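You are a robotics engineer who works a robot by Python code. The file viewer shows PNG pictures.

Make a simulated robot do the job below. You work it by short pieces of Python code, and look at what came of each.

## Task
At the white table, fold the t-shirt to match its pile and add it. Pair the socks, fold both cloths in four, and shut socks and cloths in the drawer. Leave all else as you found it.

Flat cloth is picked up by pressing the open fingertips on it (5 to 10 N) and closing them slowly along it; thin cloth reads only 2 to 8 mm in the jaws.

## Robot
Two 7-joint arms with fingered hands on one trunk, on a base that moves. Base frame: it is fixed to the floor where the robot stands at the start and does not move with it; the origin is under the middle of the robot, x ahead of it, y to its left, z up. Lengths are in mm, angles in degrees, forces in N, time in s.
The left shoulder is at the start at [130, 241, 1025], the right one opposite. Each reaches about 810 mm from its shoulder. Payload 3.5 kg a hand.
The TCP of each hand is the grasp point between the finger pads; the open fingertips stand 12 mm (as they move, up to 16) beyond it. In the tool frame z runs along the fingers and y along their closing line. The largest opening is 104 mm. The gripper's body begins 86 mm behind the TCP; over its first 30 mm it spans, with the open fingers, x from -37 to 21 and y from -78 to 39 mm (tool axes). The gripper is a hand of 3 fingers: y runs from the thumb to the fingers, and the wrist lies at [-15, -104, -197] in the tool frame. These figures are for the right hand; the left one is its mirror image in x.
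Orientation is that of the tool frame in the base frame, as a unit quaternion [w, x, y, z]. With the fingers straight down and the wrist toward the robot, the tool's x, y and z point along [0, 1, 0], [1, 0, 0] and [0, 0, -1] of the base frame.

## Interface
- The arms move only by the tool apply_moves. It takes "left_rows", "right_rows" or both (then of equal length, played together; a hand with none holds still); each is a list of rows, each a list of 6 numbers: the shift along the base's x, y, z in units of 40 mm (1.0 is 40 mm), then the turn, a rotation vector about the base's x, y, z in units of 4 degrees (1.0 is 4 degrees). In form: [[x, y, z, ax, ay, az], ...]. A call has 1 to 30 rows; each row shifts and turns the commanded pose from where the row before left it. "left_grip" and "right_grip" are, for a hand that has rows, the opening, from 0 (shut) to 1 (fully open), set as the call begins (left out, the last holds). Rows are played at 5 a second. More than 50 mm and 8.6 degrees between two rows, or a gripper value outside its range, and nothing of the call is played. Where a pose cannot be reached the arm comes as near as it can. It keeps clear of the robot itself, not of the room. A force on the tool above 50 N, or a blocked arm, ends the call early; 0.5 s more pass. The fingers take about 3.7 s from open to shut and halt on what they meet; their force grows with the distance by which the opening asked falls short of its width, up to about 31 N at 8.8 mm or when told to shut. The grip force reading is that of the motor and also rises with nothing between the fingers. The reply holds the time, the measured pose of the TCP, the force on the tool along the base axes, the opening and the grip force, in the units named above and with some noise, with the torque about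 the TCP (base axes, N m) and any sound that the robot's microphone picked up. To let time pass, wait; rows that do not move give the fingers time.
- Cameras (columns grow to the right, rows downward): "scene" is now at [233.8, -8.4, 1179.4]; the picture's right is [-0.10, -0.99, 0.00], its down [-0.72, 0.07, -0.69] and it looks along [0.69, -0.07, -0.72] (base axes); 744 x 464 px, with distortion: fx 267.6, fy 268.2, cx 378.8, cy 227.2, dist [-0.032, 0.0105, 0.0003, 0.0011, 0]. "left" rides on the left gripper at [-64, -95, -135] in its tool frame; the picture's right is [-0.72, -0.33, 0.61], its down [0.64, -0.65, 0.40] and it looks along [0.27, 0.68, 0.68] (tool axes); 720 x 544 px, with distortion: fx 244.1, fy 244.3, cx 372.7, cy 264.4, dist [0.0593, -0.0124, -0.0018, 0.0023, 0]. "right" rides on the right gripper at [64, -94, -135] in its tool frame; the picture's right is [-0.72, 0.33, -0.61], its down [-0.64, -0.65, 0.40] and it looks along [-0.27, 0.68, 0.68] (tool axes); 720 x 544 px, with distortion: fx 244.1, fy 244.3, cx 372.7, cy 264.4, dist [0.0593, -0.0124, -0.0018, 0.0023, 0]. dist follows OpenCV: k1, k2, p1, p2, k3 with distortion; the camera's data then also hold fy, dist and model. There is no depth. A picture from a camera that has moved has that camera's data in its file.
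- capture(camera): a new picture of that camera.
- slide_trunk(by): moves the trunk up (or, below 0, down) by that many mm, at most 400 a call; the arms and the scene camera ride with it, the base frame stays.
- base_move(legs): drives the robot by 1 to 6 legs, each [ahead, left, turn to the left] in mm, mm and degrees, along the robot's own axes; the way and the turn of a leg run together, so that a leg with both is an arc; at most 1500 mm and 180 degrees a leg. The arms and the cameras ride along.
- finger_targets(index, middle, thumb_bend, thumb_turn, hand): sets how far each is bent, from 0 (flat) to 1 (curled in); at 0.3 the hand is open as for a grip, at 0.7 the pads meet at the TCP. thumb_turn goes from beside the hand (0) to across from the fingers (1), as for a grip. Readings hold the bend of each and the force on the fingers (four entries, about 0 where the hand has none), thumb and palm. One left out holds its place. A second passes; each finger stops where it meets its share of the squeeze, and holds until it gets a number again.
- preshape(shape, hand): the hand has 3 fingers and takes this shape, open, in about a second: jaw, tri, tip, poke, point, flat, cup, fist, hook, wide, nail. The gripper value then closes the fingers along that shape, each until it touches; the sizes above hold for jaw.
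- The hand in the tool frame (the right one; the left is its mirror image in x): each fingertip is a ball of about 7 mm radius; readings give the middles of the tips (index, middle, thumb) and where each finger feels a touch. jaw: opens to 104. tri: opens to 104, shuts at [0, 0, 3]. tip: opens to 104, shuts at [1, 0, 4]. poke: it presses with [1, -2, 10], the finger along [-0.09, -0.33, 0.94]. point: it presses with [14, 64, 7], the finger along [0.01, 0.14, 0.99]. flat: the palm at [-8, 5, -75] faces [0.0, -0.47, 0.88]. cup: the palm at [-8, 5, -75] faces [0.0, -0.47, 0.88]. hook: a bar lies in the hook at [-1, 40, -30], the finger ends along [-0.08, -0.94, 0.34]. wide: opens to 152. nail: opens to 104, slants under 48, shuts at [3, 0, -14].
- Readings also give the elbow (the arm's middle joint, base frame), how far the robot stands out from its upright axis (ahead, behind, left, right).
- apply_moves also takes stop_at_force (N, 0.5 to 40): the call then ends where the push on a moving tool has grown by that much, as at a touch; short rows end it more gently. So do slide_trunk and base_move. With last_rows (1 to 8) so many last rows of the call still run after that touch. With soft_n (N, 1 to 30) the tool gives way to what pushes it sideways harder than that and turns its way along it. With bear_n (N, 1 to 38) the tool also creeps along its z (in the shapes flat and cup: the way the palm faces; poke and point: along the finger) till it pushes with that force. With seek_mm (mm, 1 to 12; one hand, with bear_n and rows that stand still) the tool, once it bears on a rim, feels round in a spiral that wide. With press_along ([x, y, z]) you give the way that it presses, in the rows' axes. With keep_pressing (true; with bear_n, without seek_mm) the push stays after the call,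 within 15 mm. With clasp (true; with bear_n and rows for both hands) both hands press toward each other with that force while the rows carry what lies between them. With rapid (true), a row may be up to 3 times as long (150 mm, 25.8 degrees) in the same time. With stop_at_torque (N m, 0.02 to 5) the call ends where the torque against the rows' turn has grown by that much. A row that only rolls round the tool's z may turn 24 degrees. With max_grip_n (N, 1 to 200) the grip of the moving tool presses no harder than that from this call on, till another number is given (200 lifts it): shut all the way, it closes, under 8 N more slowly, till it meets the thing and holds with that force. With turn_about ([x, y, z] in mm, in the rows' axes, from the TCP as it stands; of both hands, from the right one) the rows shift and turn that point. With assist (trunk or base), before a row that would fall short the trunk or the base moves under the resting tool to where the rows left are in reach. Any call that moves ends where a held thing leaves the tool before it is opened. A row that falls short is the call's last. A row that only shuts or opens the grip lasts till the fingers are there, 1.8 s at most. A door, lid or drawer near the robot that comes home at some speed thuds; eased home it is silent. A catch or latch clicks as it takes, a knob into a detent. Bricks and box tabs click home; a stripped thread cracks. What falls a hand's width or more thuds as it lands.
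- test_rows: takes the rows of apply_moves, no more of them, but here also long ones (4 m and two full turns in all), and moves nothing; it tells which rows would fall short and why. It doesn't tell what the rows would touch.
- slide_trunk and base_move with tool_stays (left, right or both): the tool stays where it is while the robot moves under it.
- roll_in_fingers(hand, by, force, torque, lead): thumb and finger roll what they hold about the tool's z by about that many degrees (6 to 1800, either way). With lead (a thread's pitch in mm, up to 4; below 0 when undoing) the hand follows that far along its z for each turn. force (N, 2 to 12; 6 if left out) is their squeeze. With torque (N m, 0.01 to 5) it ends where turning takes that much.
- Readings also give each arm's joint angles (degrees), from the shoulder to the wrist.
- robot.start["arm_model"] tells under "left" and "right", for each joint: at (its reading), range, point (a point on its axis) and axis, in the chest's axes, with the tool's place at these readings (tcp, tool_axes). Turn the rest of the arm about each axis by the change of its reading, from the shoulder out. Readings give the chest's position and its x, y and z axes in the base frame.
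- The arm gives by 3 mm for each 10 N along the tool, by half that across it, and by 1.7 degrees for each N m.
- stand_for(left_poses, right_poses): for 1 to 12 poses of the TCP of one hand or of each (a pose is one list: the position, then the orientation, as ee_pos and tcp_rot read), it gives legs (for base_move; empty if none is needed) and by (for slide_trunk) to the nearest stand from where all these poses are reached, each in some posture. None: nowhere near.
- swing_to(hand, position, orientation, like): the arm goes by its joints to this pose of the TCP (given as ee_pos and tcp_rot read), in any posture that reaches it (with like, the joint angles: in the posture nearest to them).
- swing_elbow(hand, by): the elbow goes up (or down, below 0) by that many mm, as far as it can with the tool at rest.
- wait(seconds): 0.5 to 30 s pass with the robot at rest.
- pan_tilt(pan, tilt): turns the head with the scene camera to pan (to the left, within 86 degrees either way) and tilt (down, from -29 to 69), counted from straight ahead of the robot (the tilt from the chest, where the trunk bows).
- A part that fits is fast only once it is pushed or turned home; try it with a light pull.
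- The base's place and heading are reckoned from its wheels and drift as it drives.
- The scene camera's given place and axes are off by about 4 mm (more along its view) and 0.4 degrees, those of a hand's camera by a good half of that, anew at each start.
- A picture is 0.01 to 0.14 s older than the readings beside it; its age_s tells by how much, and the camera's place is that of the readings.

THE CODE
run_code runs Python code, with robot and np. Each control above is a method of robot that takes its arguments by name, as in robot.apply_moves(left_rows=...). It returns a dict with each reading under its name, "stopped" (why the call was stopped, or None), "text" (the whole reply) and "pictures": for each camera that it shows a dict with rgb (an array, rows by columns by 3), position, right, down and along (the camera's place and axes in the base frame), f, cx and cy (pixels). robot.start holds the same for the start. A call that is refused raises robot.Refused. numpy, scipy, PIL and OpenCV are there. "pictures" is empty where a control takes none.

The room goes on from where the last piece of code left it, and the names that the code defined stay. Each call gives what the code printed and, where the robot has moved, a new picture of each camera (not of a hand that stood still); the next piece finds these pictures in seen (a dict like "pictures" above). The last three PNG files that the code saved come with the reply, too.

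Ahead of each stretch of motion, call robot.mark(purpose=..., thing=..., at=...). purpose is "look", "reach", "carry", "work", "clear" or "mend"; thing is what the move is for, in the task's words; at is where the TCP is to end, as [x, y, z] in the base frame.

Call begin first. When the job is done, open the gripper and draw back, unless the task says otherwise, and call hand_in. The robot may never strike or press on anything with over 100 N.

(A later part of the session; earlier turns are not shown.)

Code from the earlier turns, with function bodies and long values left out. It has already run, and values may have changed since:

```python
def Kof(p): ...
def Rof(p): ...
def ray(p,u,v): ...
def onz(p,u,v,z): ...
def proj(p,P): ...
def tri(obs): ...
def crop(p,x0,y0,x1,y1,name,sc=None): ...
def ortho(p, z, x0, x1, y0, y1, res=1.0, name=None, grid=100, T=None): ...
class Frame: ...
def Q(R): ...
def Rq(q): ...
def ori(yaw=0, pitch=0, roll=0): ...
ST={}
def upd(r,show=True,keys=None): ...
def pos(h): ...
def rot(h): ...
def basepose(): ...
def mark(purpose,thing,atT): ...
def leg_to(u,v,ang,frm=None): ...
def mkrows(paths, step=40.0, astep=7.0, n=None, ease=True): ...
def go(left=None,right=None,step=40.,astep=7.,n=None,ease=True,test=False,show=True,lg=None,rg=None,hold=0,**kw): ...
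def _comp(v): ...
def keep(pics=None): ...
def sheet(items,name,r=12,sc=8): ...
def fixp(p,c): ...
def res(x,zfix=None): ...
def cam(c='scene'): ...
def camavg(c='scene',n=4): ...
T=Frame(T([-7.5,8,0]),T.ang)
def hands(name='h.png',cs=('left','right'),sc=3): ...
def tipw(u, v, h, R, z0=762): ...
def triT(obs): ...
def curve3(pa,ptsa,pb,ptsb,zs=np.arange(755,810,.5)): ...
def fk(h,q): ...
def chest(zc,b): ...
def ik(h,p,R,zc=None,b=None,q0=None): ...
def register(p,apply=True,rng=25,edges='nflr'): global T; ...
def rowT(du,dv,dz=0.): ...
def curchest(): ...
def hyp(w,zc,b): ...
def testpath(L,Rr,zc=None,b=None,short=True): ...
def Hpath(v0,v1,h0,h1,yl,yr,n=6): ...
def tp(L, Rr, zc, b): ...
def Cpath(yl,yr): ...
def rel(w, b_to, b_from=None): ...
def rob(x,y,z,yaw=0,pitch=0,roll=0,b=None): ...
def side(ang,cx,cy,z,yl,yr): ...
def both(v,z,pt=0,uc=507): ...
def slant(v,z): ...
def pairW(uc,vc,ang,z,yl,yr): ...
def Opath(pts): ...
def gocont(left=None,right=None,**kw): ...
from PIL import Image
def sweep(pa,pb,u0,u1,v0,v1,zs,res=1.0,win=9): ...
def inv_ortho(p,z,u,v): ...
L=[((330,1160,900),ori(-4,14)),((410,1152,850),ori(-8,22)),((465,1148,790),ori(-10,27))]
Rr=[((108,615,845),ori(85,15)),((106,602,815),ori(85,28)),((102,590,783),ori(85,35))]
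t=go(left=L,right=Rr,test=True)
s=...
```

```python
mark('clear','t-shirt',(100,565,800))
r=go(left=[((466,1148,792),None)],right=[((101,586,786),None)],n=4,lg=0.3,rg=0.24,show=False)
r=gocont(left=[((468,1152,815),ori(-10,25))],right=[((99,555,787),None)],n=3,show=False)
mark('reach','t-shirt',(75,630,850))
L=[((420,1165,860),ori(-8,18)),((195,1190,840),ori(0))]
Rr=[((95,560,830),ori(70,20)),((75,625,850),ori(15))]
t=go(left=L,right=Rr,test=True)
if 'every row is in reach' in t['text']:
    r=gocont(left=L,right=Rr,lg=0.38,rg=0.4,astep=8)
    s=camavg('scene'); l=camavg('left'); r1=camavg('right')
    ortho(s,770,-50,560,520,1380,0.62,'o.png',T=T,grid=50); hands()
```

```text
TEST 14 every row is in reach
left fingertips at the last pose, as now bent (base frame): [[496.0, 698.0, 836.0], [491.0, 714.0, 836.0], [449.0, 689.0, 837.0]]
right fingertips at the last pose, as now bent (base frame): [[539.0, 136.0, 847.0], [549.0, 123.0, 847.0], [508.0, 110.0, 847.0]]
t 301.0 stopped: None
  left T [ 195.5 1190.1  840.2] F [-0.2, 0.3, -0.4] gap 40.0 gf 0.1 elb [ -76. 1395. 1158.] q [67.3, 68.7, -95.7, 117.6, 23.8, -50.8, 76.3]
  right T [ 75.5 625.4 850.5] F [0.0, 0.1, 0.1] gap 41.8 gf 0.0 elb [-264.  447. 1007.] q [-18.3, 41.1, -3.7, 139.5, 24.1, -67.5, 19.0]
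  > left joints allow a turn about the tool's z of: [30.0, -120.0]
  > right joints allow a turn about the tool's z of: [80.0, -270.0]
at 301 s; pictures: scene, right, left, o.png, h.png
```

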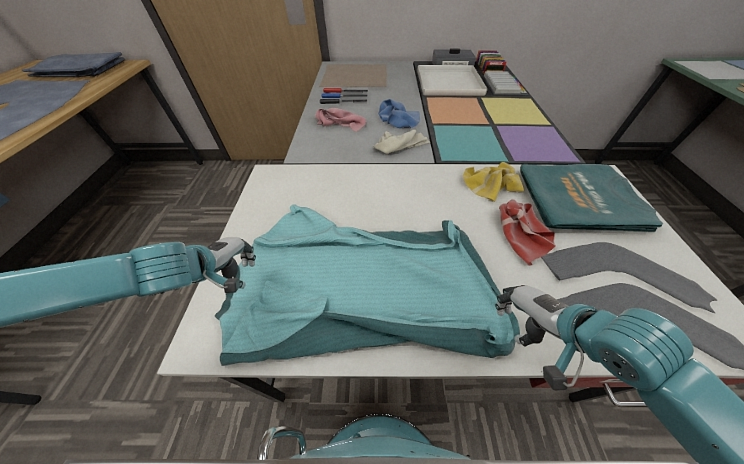

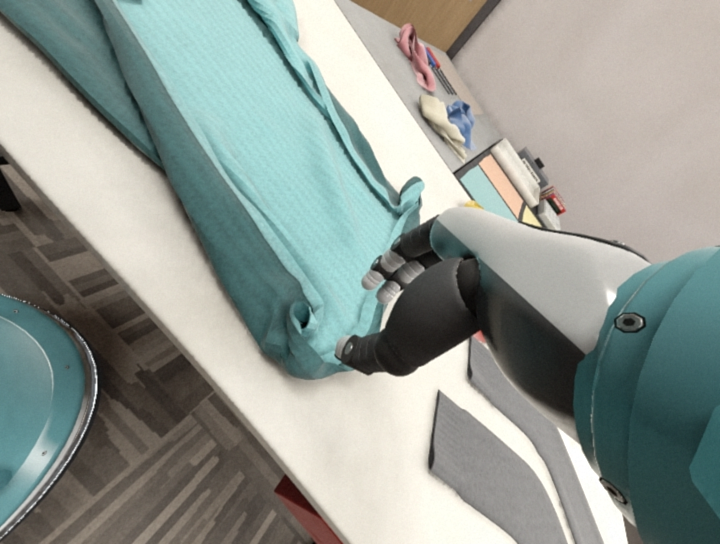

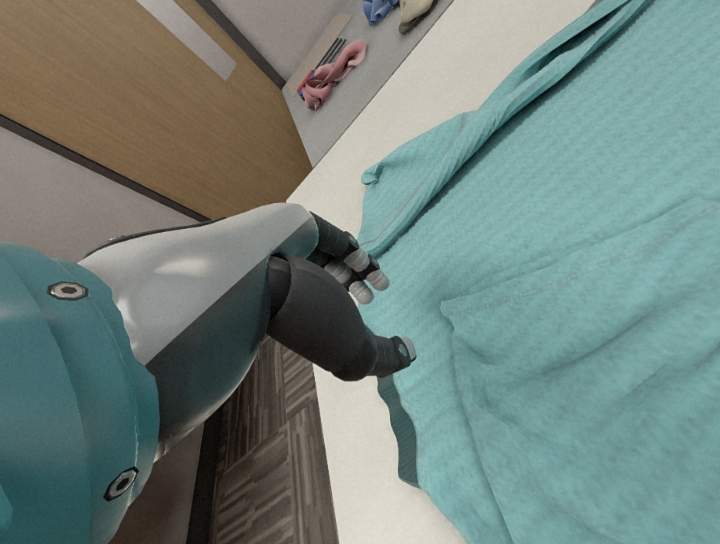

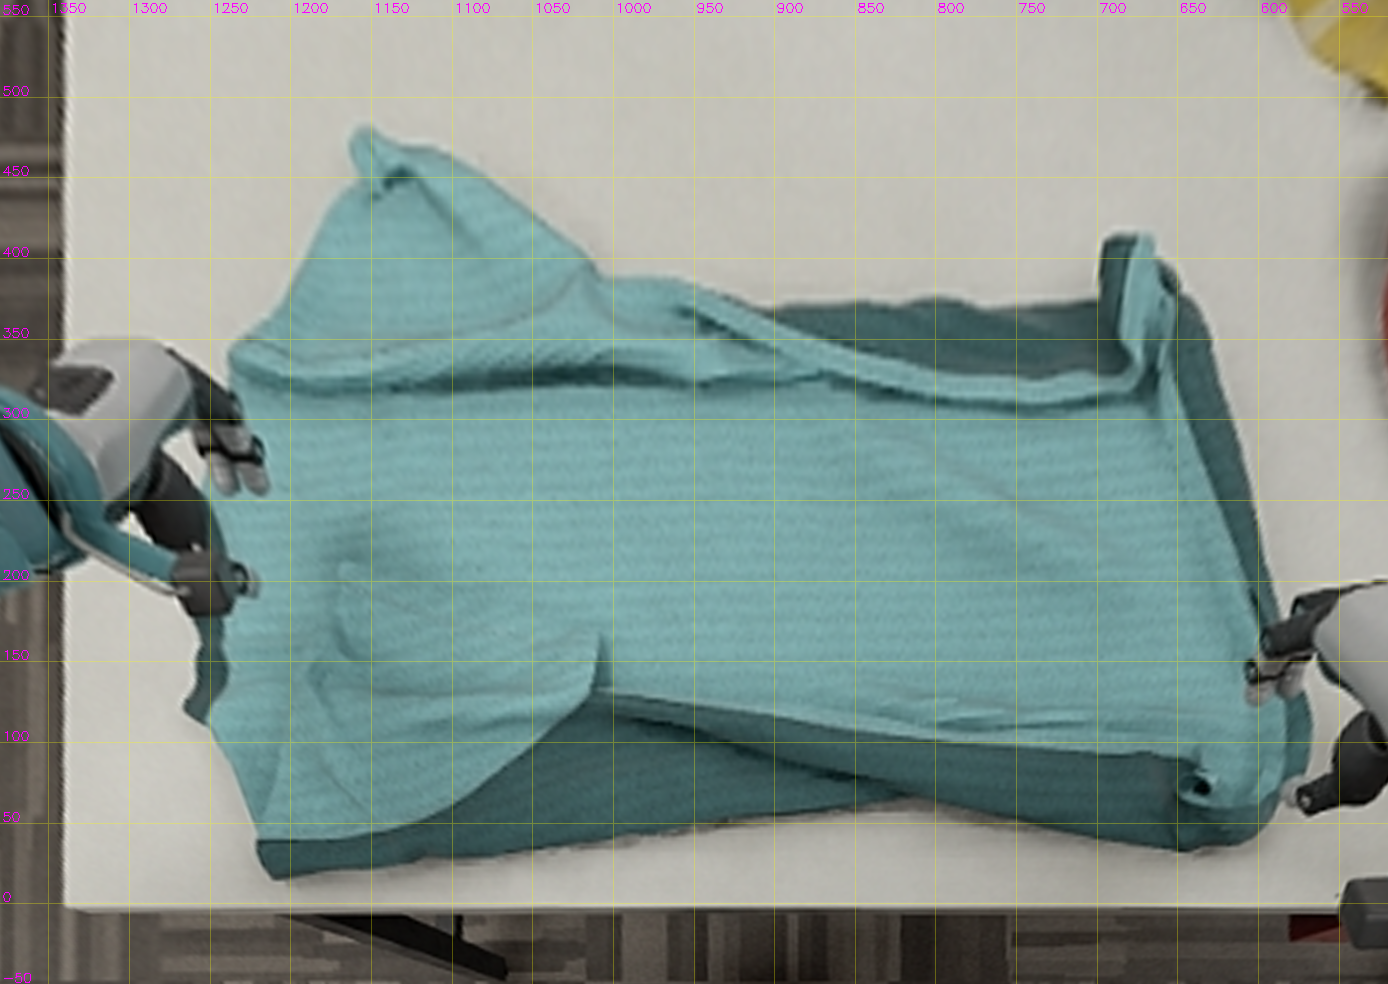

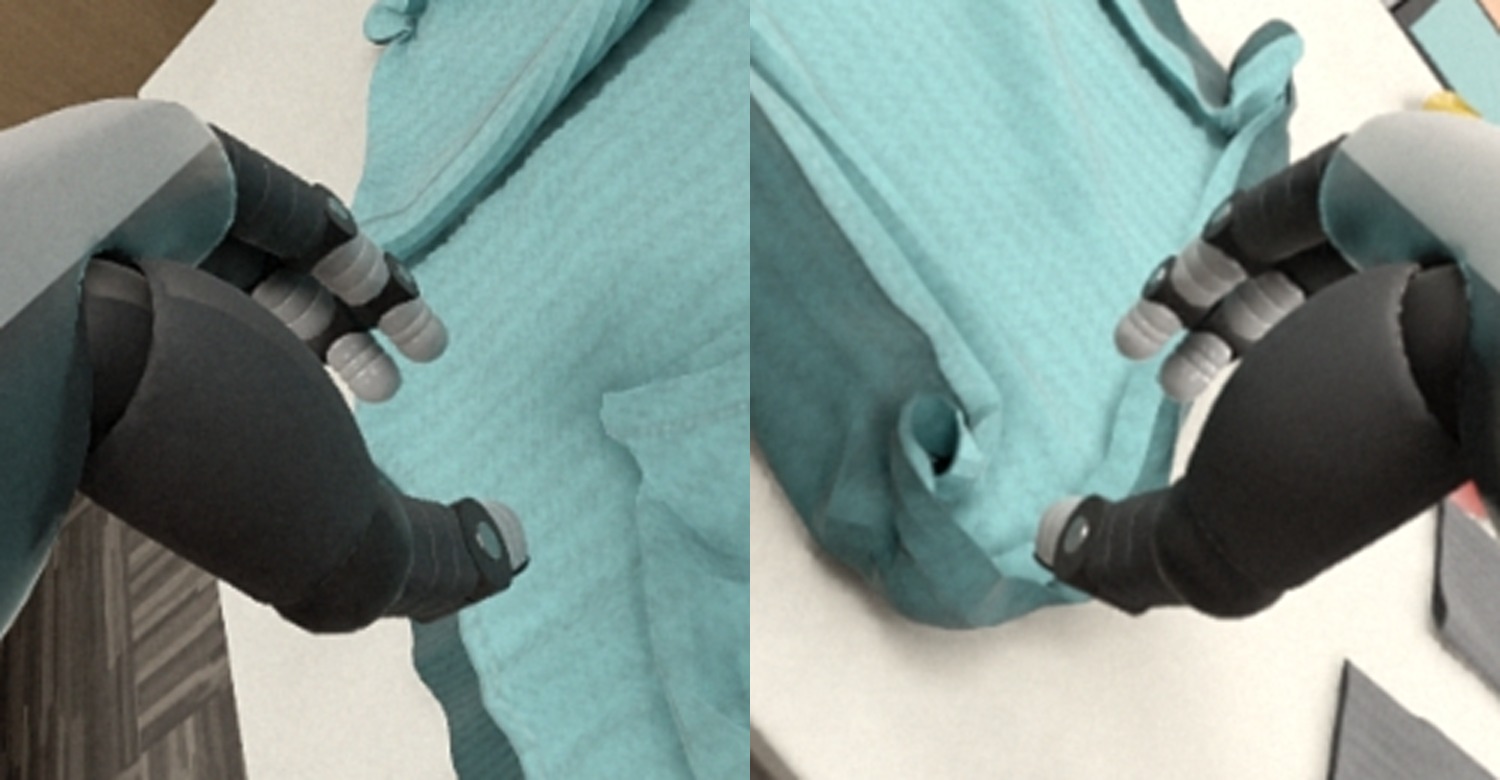

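```python
def show2(ps,z,u0,u1,v0,v1,res,name='o2.png',grid=20):
    Image.fromarray(np.hstack([ortho(p,z,u0,u1,v0,v1,res,T=T,grid=grid) for p in ps])).save(name)
show2([r1,s],785,10,130,570,700,.19)
show2([l,s],775,110,250,1070,1220,.21,'o.png')
print(T.inv(r1['position']),T.inv(l['position']),T.inv(s['position']))
```

```text
[-34.82218075 661.60738717 987.21262617] [  99.84773271 1127.16209541  974.56319871] [-112.47822288  881.82116658 1373.50479756]
at 301 s; pictures: o2.png, o.png
```

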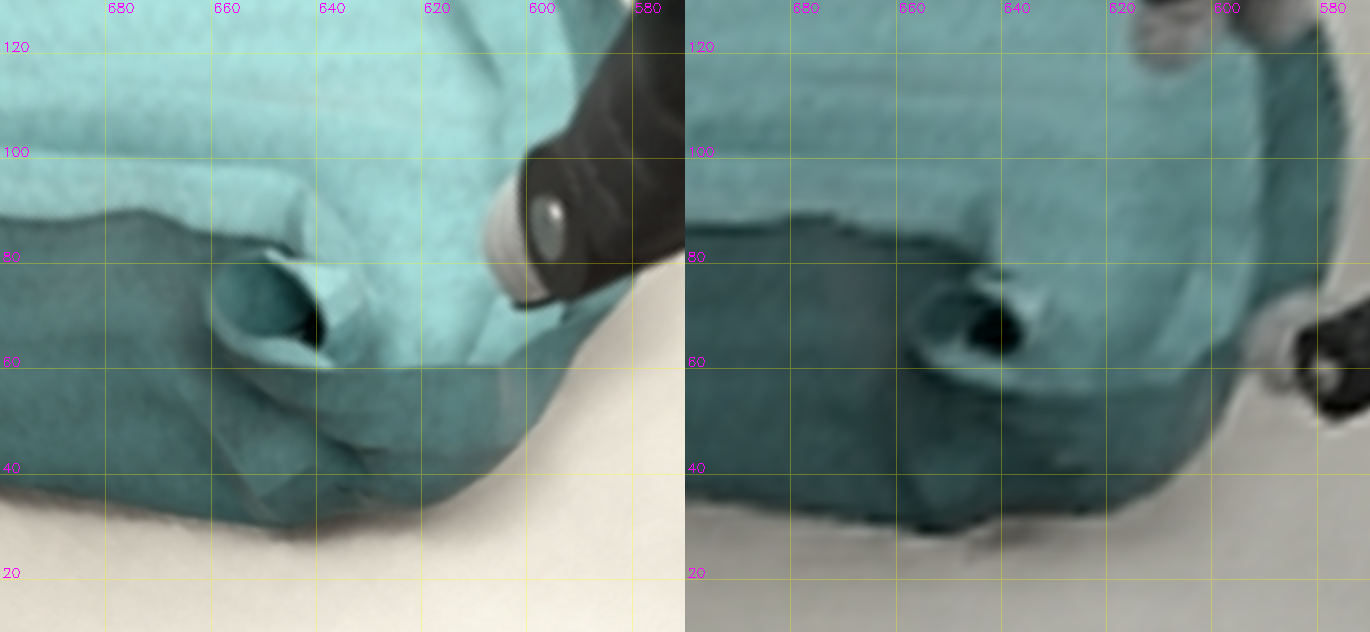

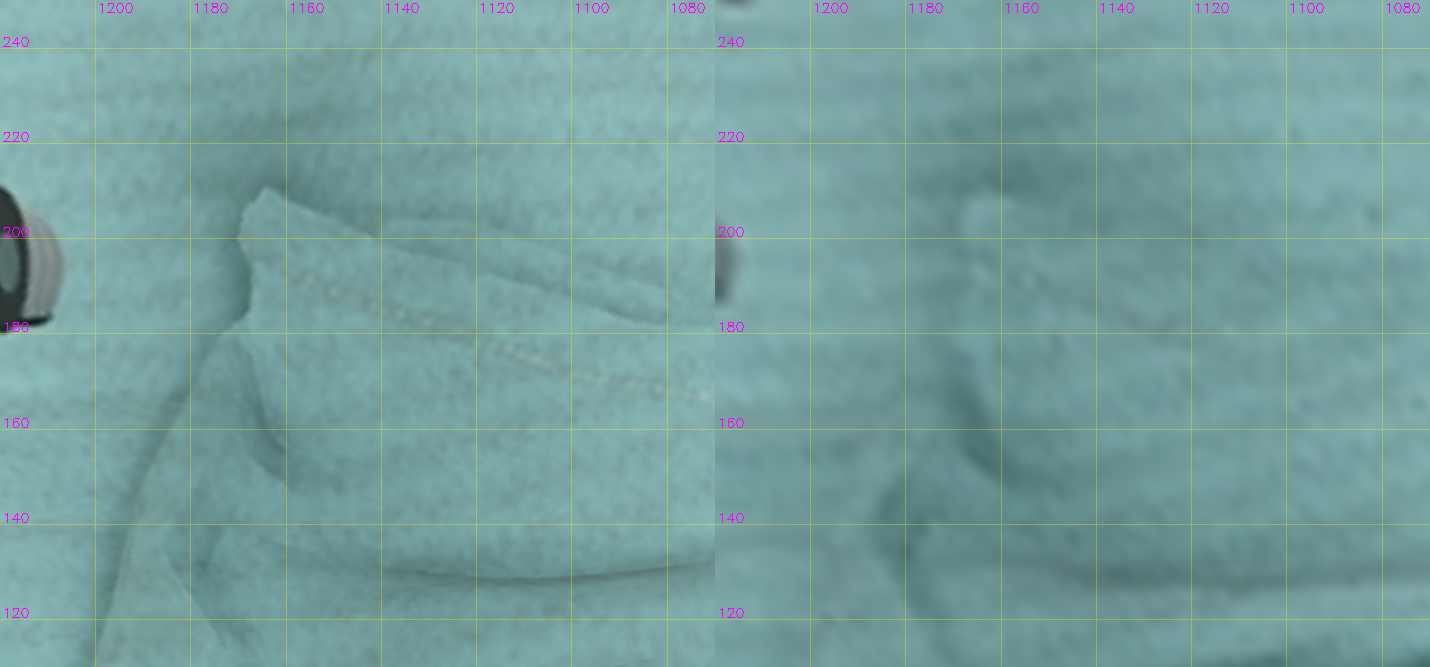

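```python
mark('reach','t-shirt',(66,648,785))
L=[((197,1158,810),ori(-8)),((196,1153,778),ori(-10))]
Rr=[((67,645,818),ori(10)),((66,648,785),ori(10))]
t=go(left=L,right=Rr,test=True)
if 'every row is in reach' in t['text']:
    r=go(left=L,right=Rr,lg=0.38,rg=0.38,step=22)
    hands('h0.png')
    r=go(left=[((188,1154,777.5),None)],right=[((66,648,785),None)],n=10,ease=False,lg=0,rg=0,max_grip_n=14)
    print(ST['left_fingertips'],ST['right_fingertips']); hands()
```

```text
TEST 3 every row is in reach
left fingertips at the last pose, as now bent (base frame): [[511.0, 659.0, 775.0], [509.0, 676.0, 774.0], [457.0, 658.0, 776.0]]
right fingertips at the last pose, as now bent (base frame): [[532.0, 158.0, 781.0], [540.0, 143.0, 781.0], [484.0, 126.0, 782.0]]
t 302.7 stopped: None
  left T [ 195.  1153.1  778.4] F [-0.7, 0.3, -0.3] gap 40.0 gf 0.1 elb [ -51. 1371. 1126.] q [62.2, 60.1, -98.8, 107.9, 17.3, -42.0, 74.9]
  right T [ 65.5 647.8 784.9] F [0.1, 0.0, 0.9] gap 40.0 gf 0.0 elb [-284.  491.  982.] q [-20.0, 31.5, -11.9, 130.9, 9.2, -60.9, 20.9]
  > left joints allow a turn about the tool's z of: [40.0, -140.0]
  > right joints allow a turn about the tool's z of: [50.0, -280.0]
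t 305.3 stopped: None
  left T [ 188.6 1154.2  777.6] F [0.5, 0.4, 1.7] gap 0.0 gf 14.2 elb [ -55. 1374. 1125.] q [61.4, 60.8, -98.5, 109.0, 16.1, -42.3, 75.6]
  right T [ 65.6 647.8 784.4] F [0.1, 0.6, 0.4] gap 0.0 gf 14.3 elb [-284.  491.  981.] q [-20.0, 31.5, -11.9, 130.8, 9.2, -60.8, 20.9]
  > left joints allow a turn about the tool's z of: [40.0, -140.0]
  > right joints allow a turn about the tool's z of: [50.0, -280.0]
[[-6.1, 3.6, 5.9], [10.8, 2.3, 6.3], [-0.4, -9.2, 4.7]] [[4.1, 2.5, 3.7], [-12.1, 1.4, 4.5], [0.1, -11.1, 3.8]]
at 305 s; pictures: scene, right, left, h0.png, h.png
```

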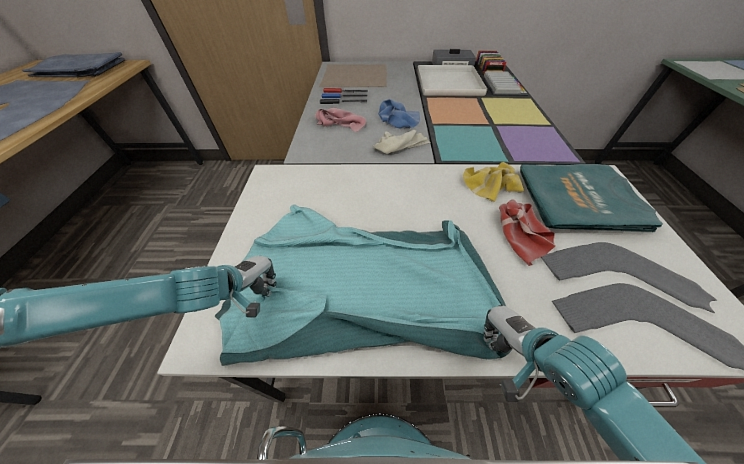

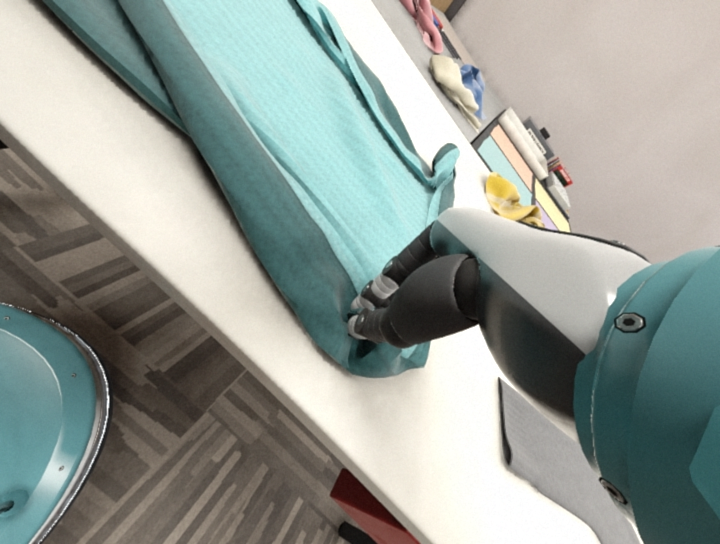

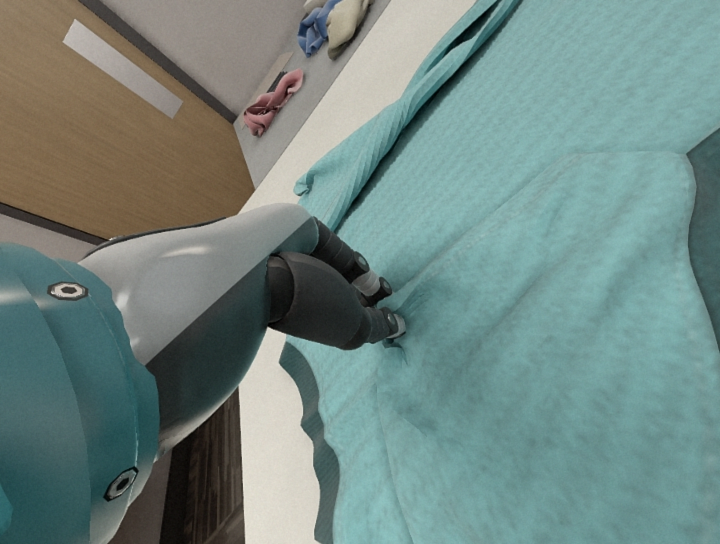

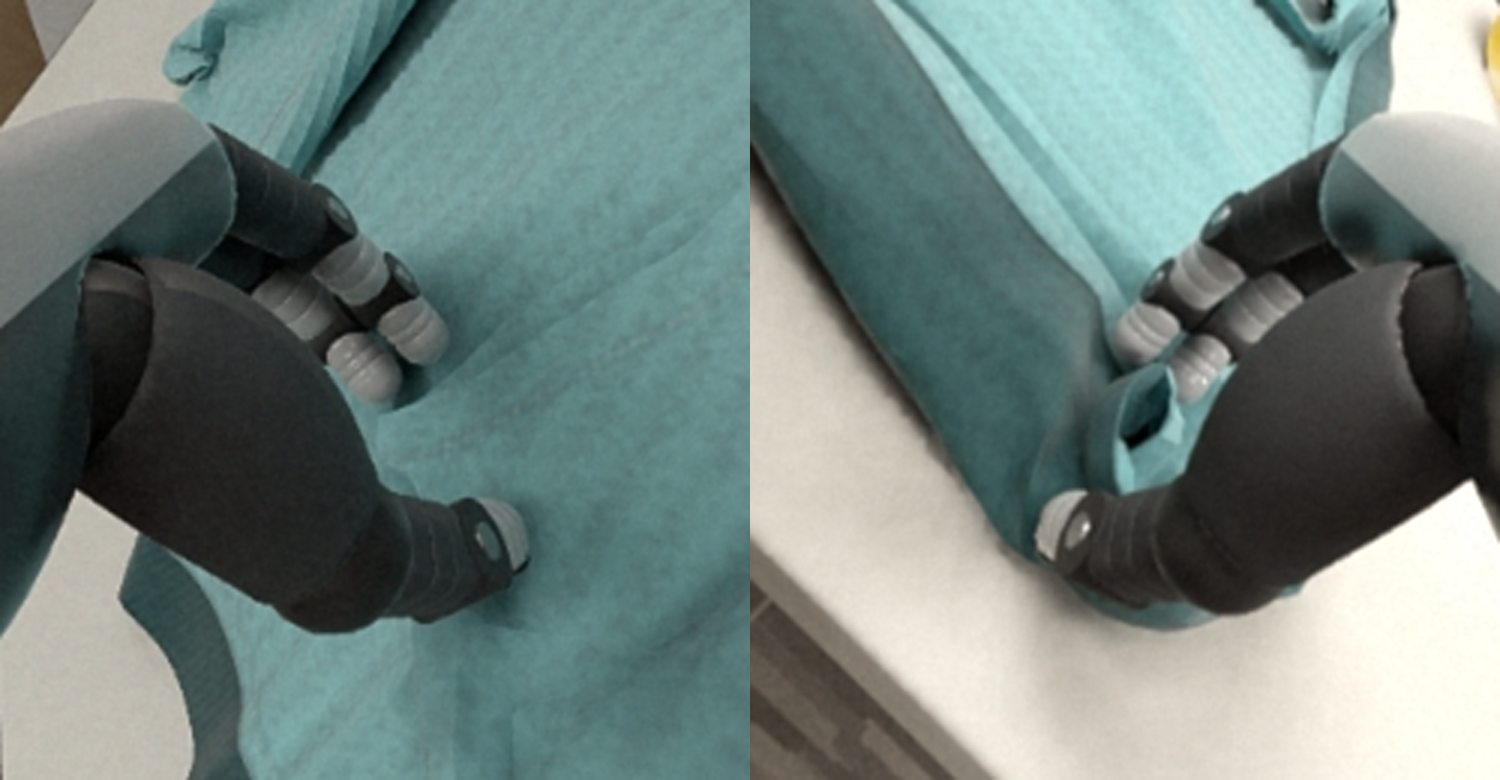

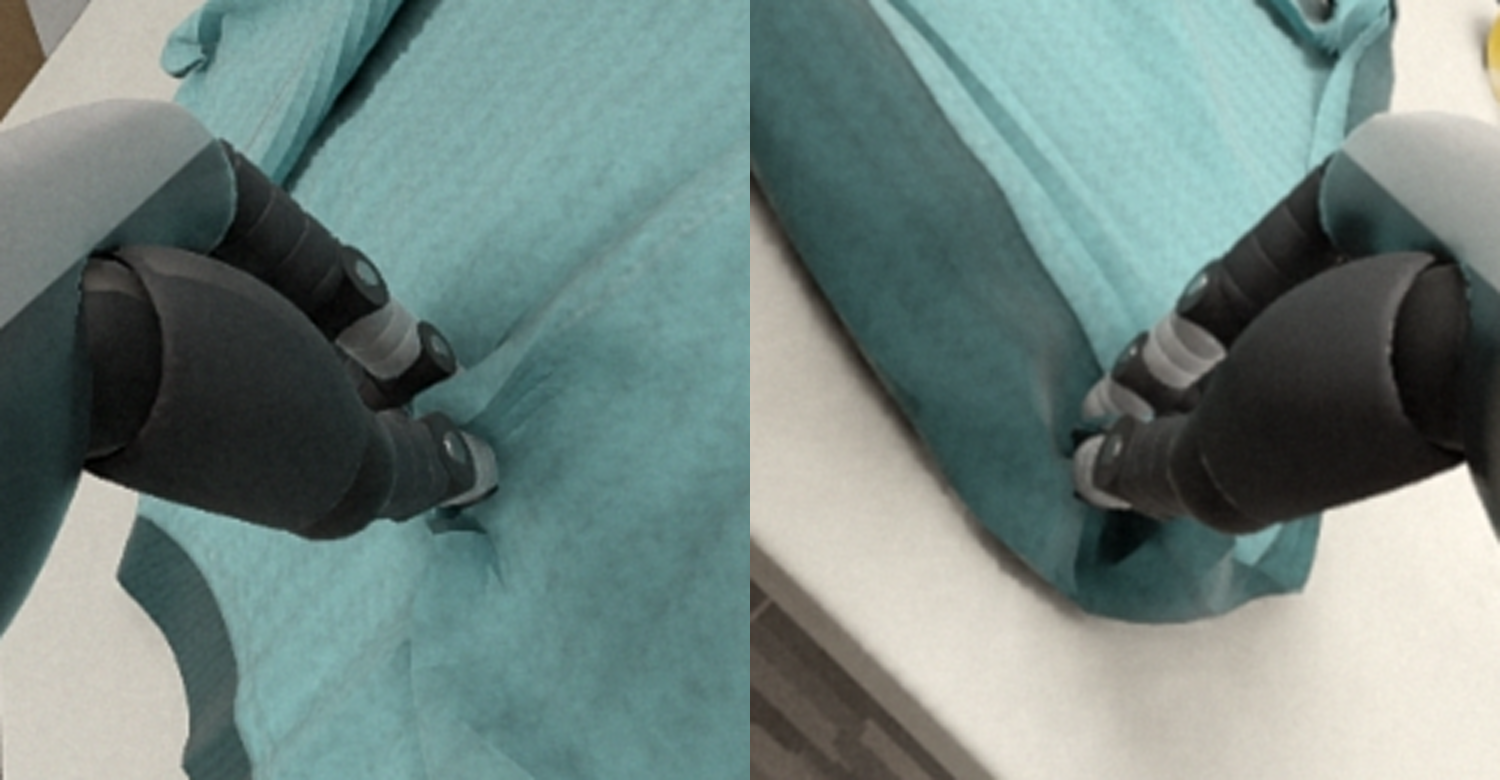

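```python
L=[((165,1145,860),ori(-10)),((110,1128,950),ori(-10)),((75,1115,1010),ori(-10))]
Rr=[((62,628,815),ori(10)),((55,600,850),ori(10)),((50,582,872),ori(10))]
t=go(left=L,right=Rr,test=True)
if 'every row is in reach' in t['text']:
    mark('work','t-shirt',L[-1][0])
    r=go(left=L,right=Rr,step=28)
    print(ST['left_fingertips'],ST['right_fingertips'])
    s=camavg('scene'); crop(s,120,150,580,420,'s.png',3)
```

```text
TEST 8 left hand would fall short: row 6, 7, 8 (row 6: joint 4 at its end (1 is at the shoulder); short by 30.0 mm and 0.0 degrees; the last pose is in reach with the trunk moved by 150.0 mm; with assist the robot looks for a place from which the rows are in reach)
left fingertips at the last pose, as now bent (base frame): [[386.0, 586.0, 1006.0], [381.0, 601.0, 1005.0], [371.0, 588.0, 1006.0]]
right fingertips at the last pose, as now bent (base frame): [[516.0, 78.0, 868.0], [521.0, 62.0, 867.0], [506.0, 67.0, 868.0]]
at 306 s; pictures: scene
```

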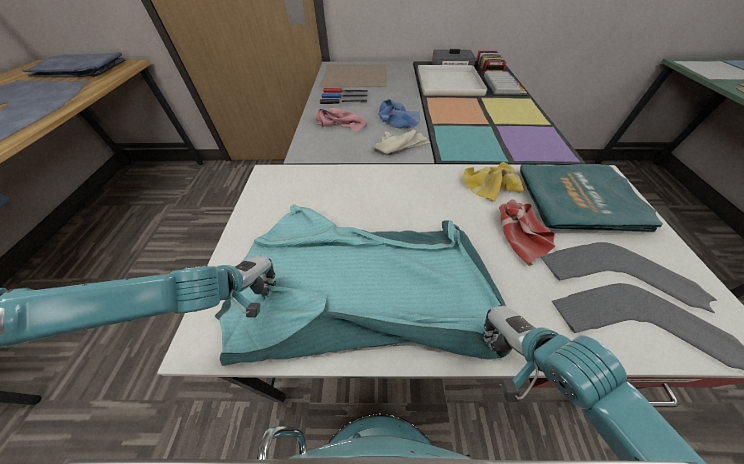

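```python
L=[((165,1145,860),ori(-14,-10)),((115,1128,950),ori(-20,-22)),((85,1115,1005),ori(-25,-28))]
Rr=[((62,628,815),ori(10)),((55,600,850),ori(10,-6)),((50,582,872),ori(10,-10))]
t=go(left=L,right=Rr,test=True)
if 'every row is in reach' in t['text']:
    mark('work','t-shirt',L[-1][0])
    r=go(left=L,right=Rr,step=28)
    print(ST['left_fingertips'],ST['right_fingertips'])
    s=camavg('scene'); crop(s,120,150,580,420,'s.png',3)
```

```text
TEST 8 every row is in reach
left fingertips at the last pose, as now bent (base frame): [[391.0, 588.0, 999.0], [391.0, 604.0, 1000.0], [380.0, 593.0, 1006.0]]
right fingertips at the last pose, as now bent (base frame): [[516.0, 77.0, 868.0], [520.0, 62.0, 867.0], [506.0, 67.0, 870.0]]
t 308.6 stopped: None
  left T [  84.6 1114.8 1005.1] F [-0.8, -1.1, -0.7] gap 0.0 gf 14.2 elb [ -32. 1380. 1233.] q [98.5, 63.3, -92.5, 132.7, 84.4, -82.2, 44.8]
  right T [ 50.  582.1 872.4] F [0.4, 1.7, -0.9] gap 0.0 gf 14.2 elb [-255.  420. 1032.] q [-18.9, 47.3, 5.2, 141.7, 35.5, -79.9, 23.4]
  > left joints allow a turn about the tool's z of: [200.0, -140.0]
  > right joints allow a turn about the tool's z of: [10.0, -230.0]
[[-3.9, 4.9, 3.8], [11.9, 1.1, 4.3], [-0.4, -9.2, 4.7]] [[4.1, 3.7, 3.9], [-12.1, 1.4, 4.5], [-1.2, -9.5, 4.2]]
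at 309 s; pictures: scene, right, left, s.png
```

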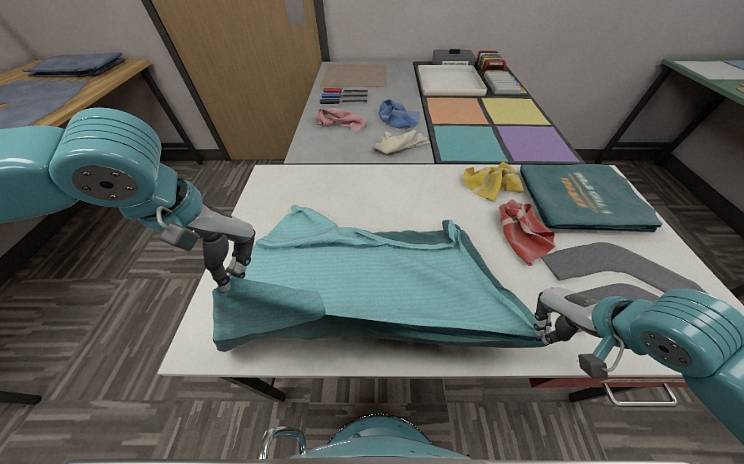

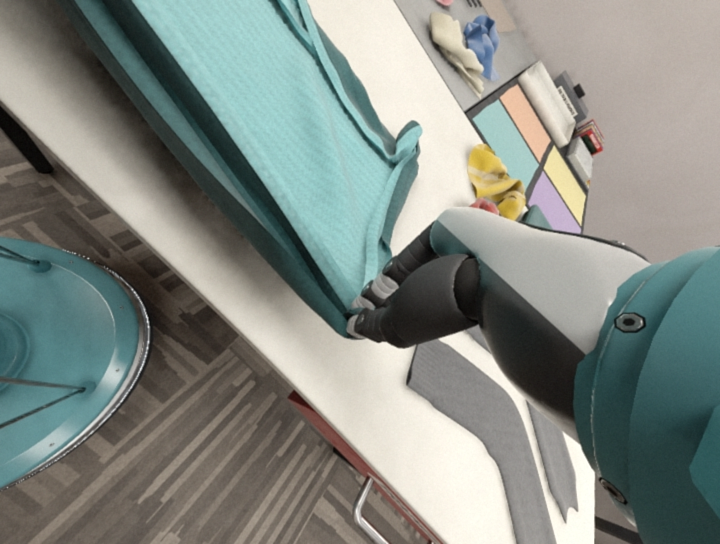

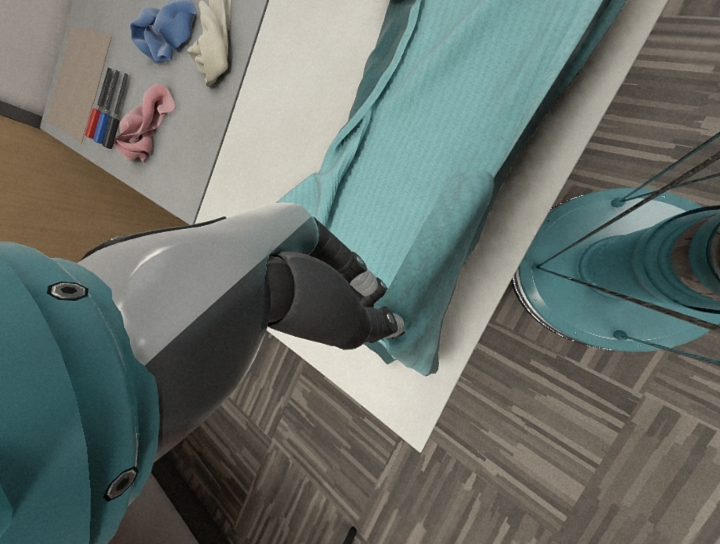

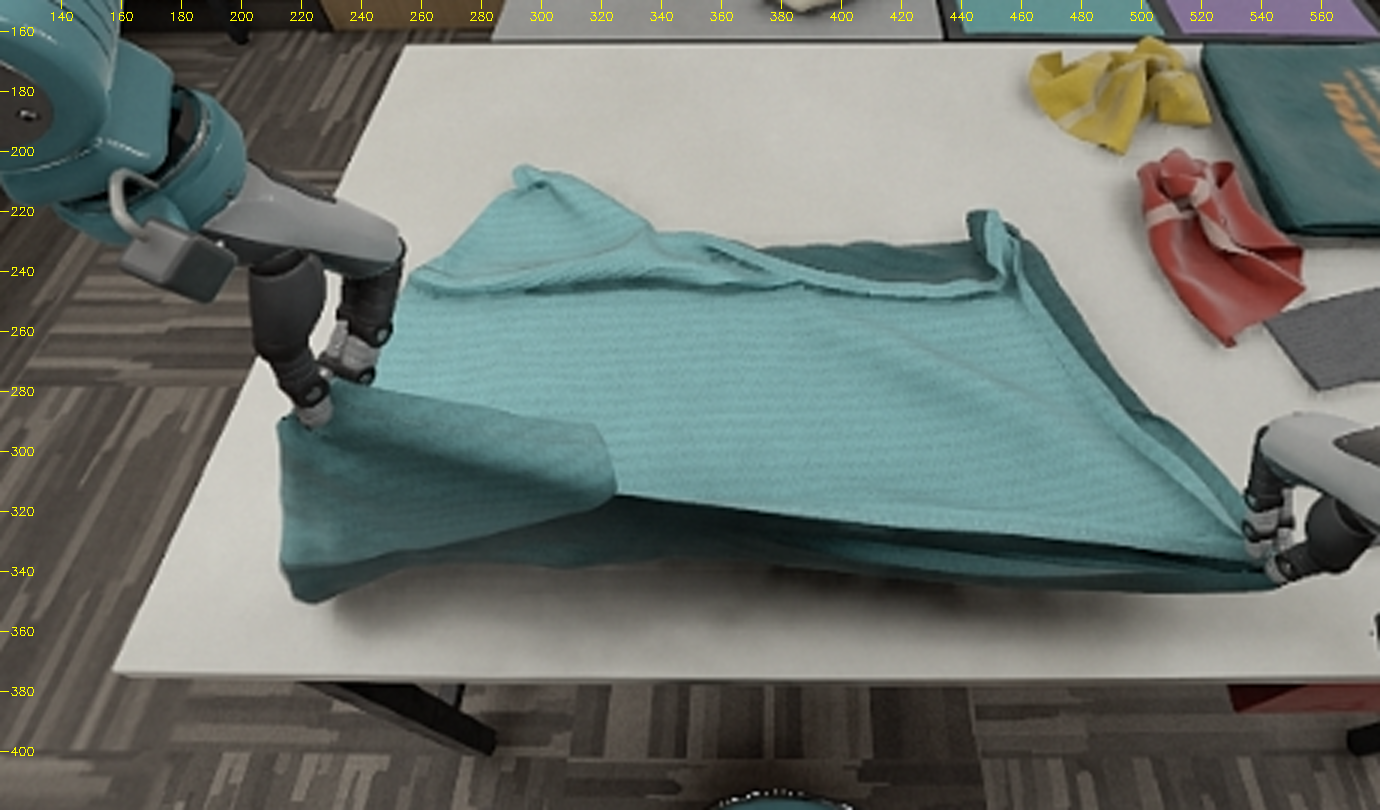

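```python
l=camavg('left'); r1=camavg('right')
ortho(s,770,-50,560,480,1380,0.64,'o.png',T=T,grid=50)
ortho(l,770,-50,420,700,1380,0.5,'o2.png',T=T,grid=50)
ortho(r1,770,-50,420,500,1180,0.5,'o3.png',T=T,grid=50)
print(T.inv(r1['position']),T.inv(l['position']),T.inv(s['position']))
```

```text
[ -31.67923482  632.8275661  1023.6138229 ] [  40.70621517 1067.88421513 1169.18353826] [-112.95496549  881.96971501 1374.60499765]
at 310 s; pictures: o.png, o2.png, o3.png
```

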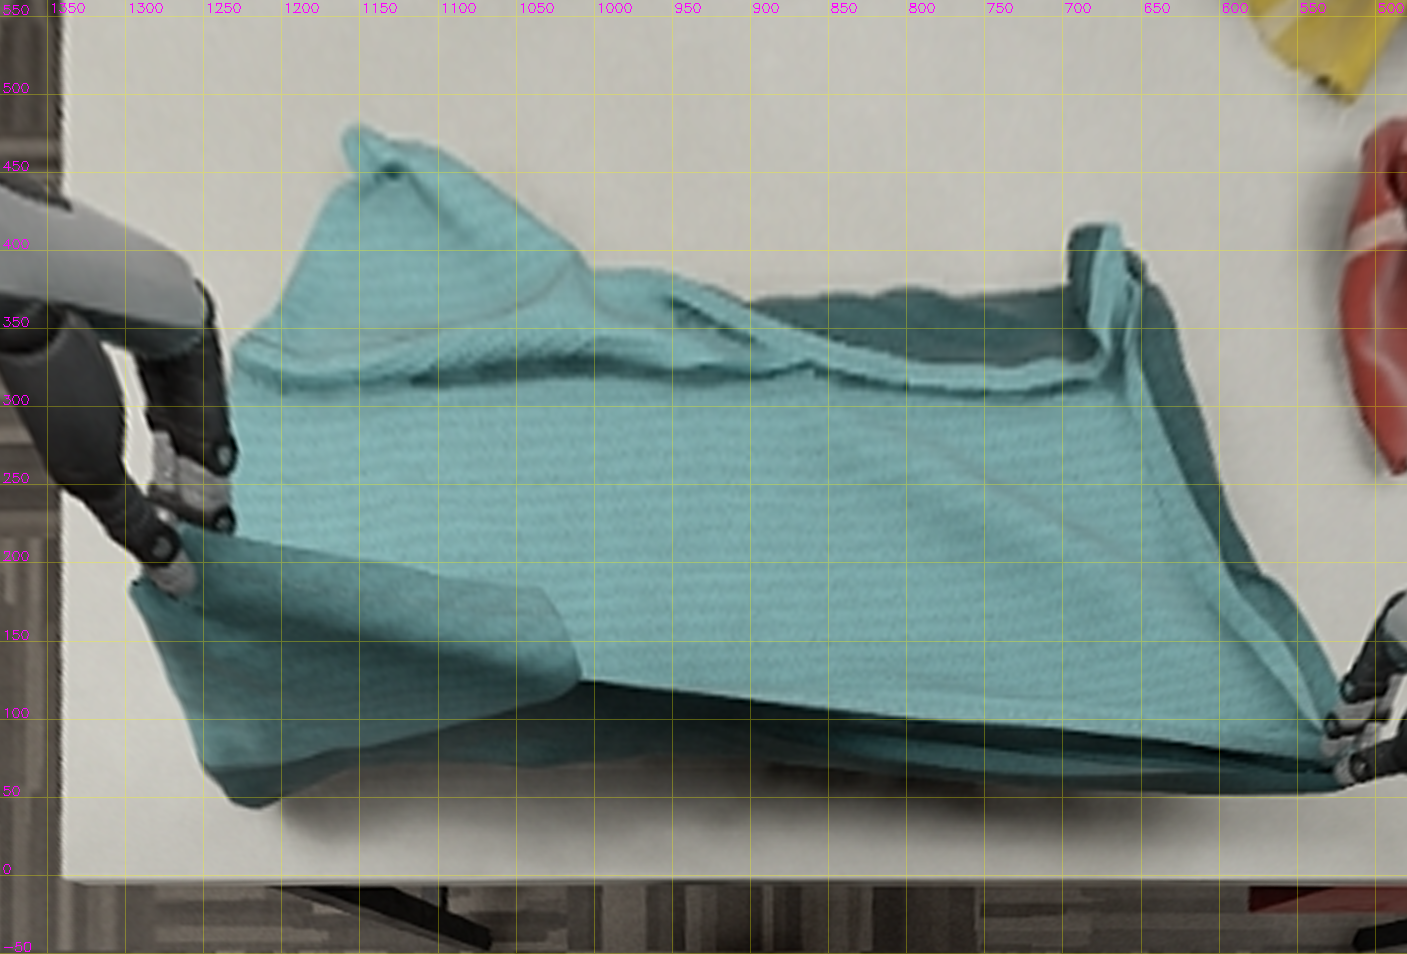

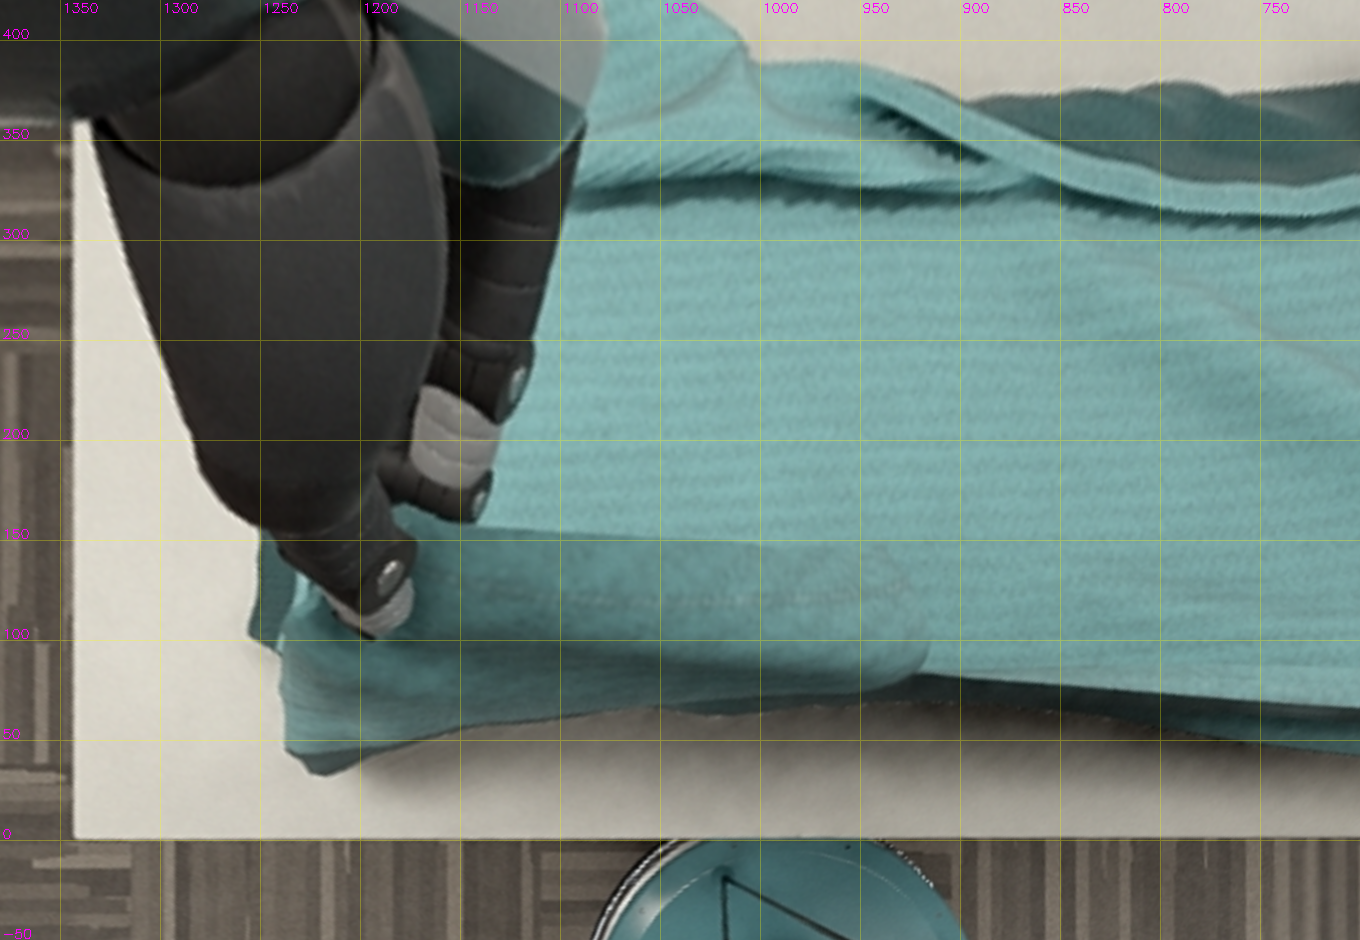

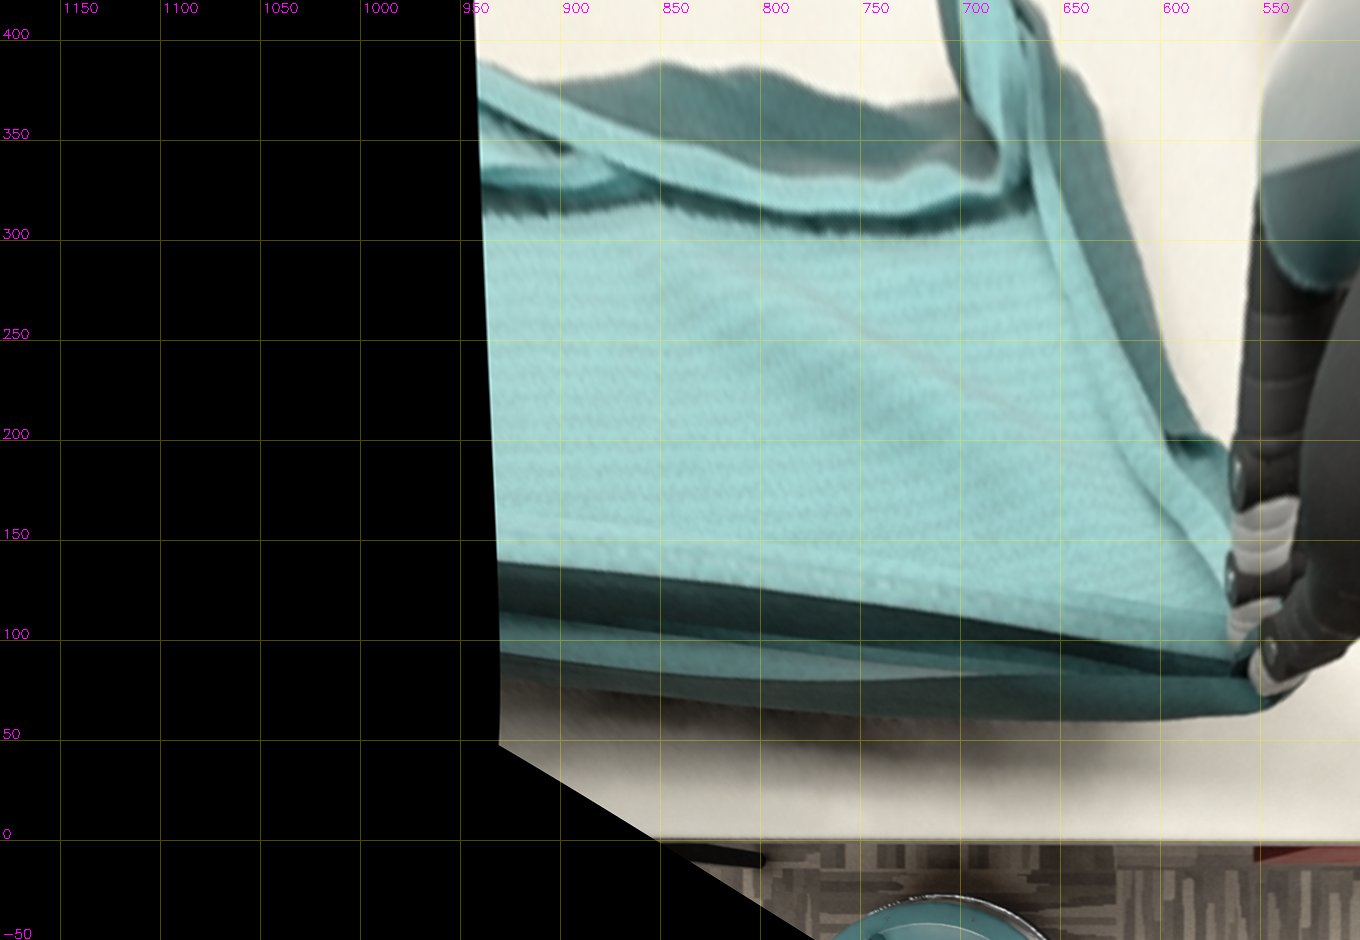

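```python
L=[((130,1117,950),ori(-22,-28)),((210,1120,868),ori(-16,-28)),((291,1122,788),ori(-10,-28))]
Rr=[((90,583,862),ori(8,-14)),((135,584,822),ori(6,-20)),((178,585,784),ori(5,-25))]
t=go(left=L,right=Rr,test=True)
if 'every row is in reach' in t['text']:
    mark('work','t-shirt',L[-1][0])
    r=go(left=L,right=Rr,step=26)
    s=camavg('scene'); ortho(s,770,-50,560,480,1380,0.64,'o.png',T=T,grid=50); hands()
```

```text
TEST 9 every row is in reach
left fingertips at the last pose, as now bent (base frame): [[587.0, 657.0, 782.0], [581.0, 672.0, 783.0], [575.0, 659.0, 789.0]]
right fingertips at the last pose, as now bent (base frame): [[636.0, 118.0, 779.0], [639.0, 102.0, 779.0], [626.0, 108.0, 785.0]]
t 312.9 stopped: None
  left T [ 291.4 1122.2  787.7] F [-1.2, -1.2, 0.0] gap 0.0 gf 14.1 elb [  64. 1246. 1124.] q [75.1, 29.2, -95.8, 58.3, 78.1, -58.6, 23.8]
  right T [177.7 584.8 783.8] F [0.7, 1.0, 0.7] gap 0.0 gf 14.4 elb [-98. 484. 988.] q [22.3, 33.9, -21.2, 96.1, 34.2, -86.9, 15.9]
  > left joints allow a turn about the tool's z of: [40.0, -70.0]
  > right joints allow a turn about the tool's z of: [130.0, -90.0]
at 313 s; pictures: scene, right, left, o.png, h.png
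```

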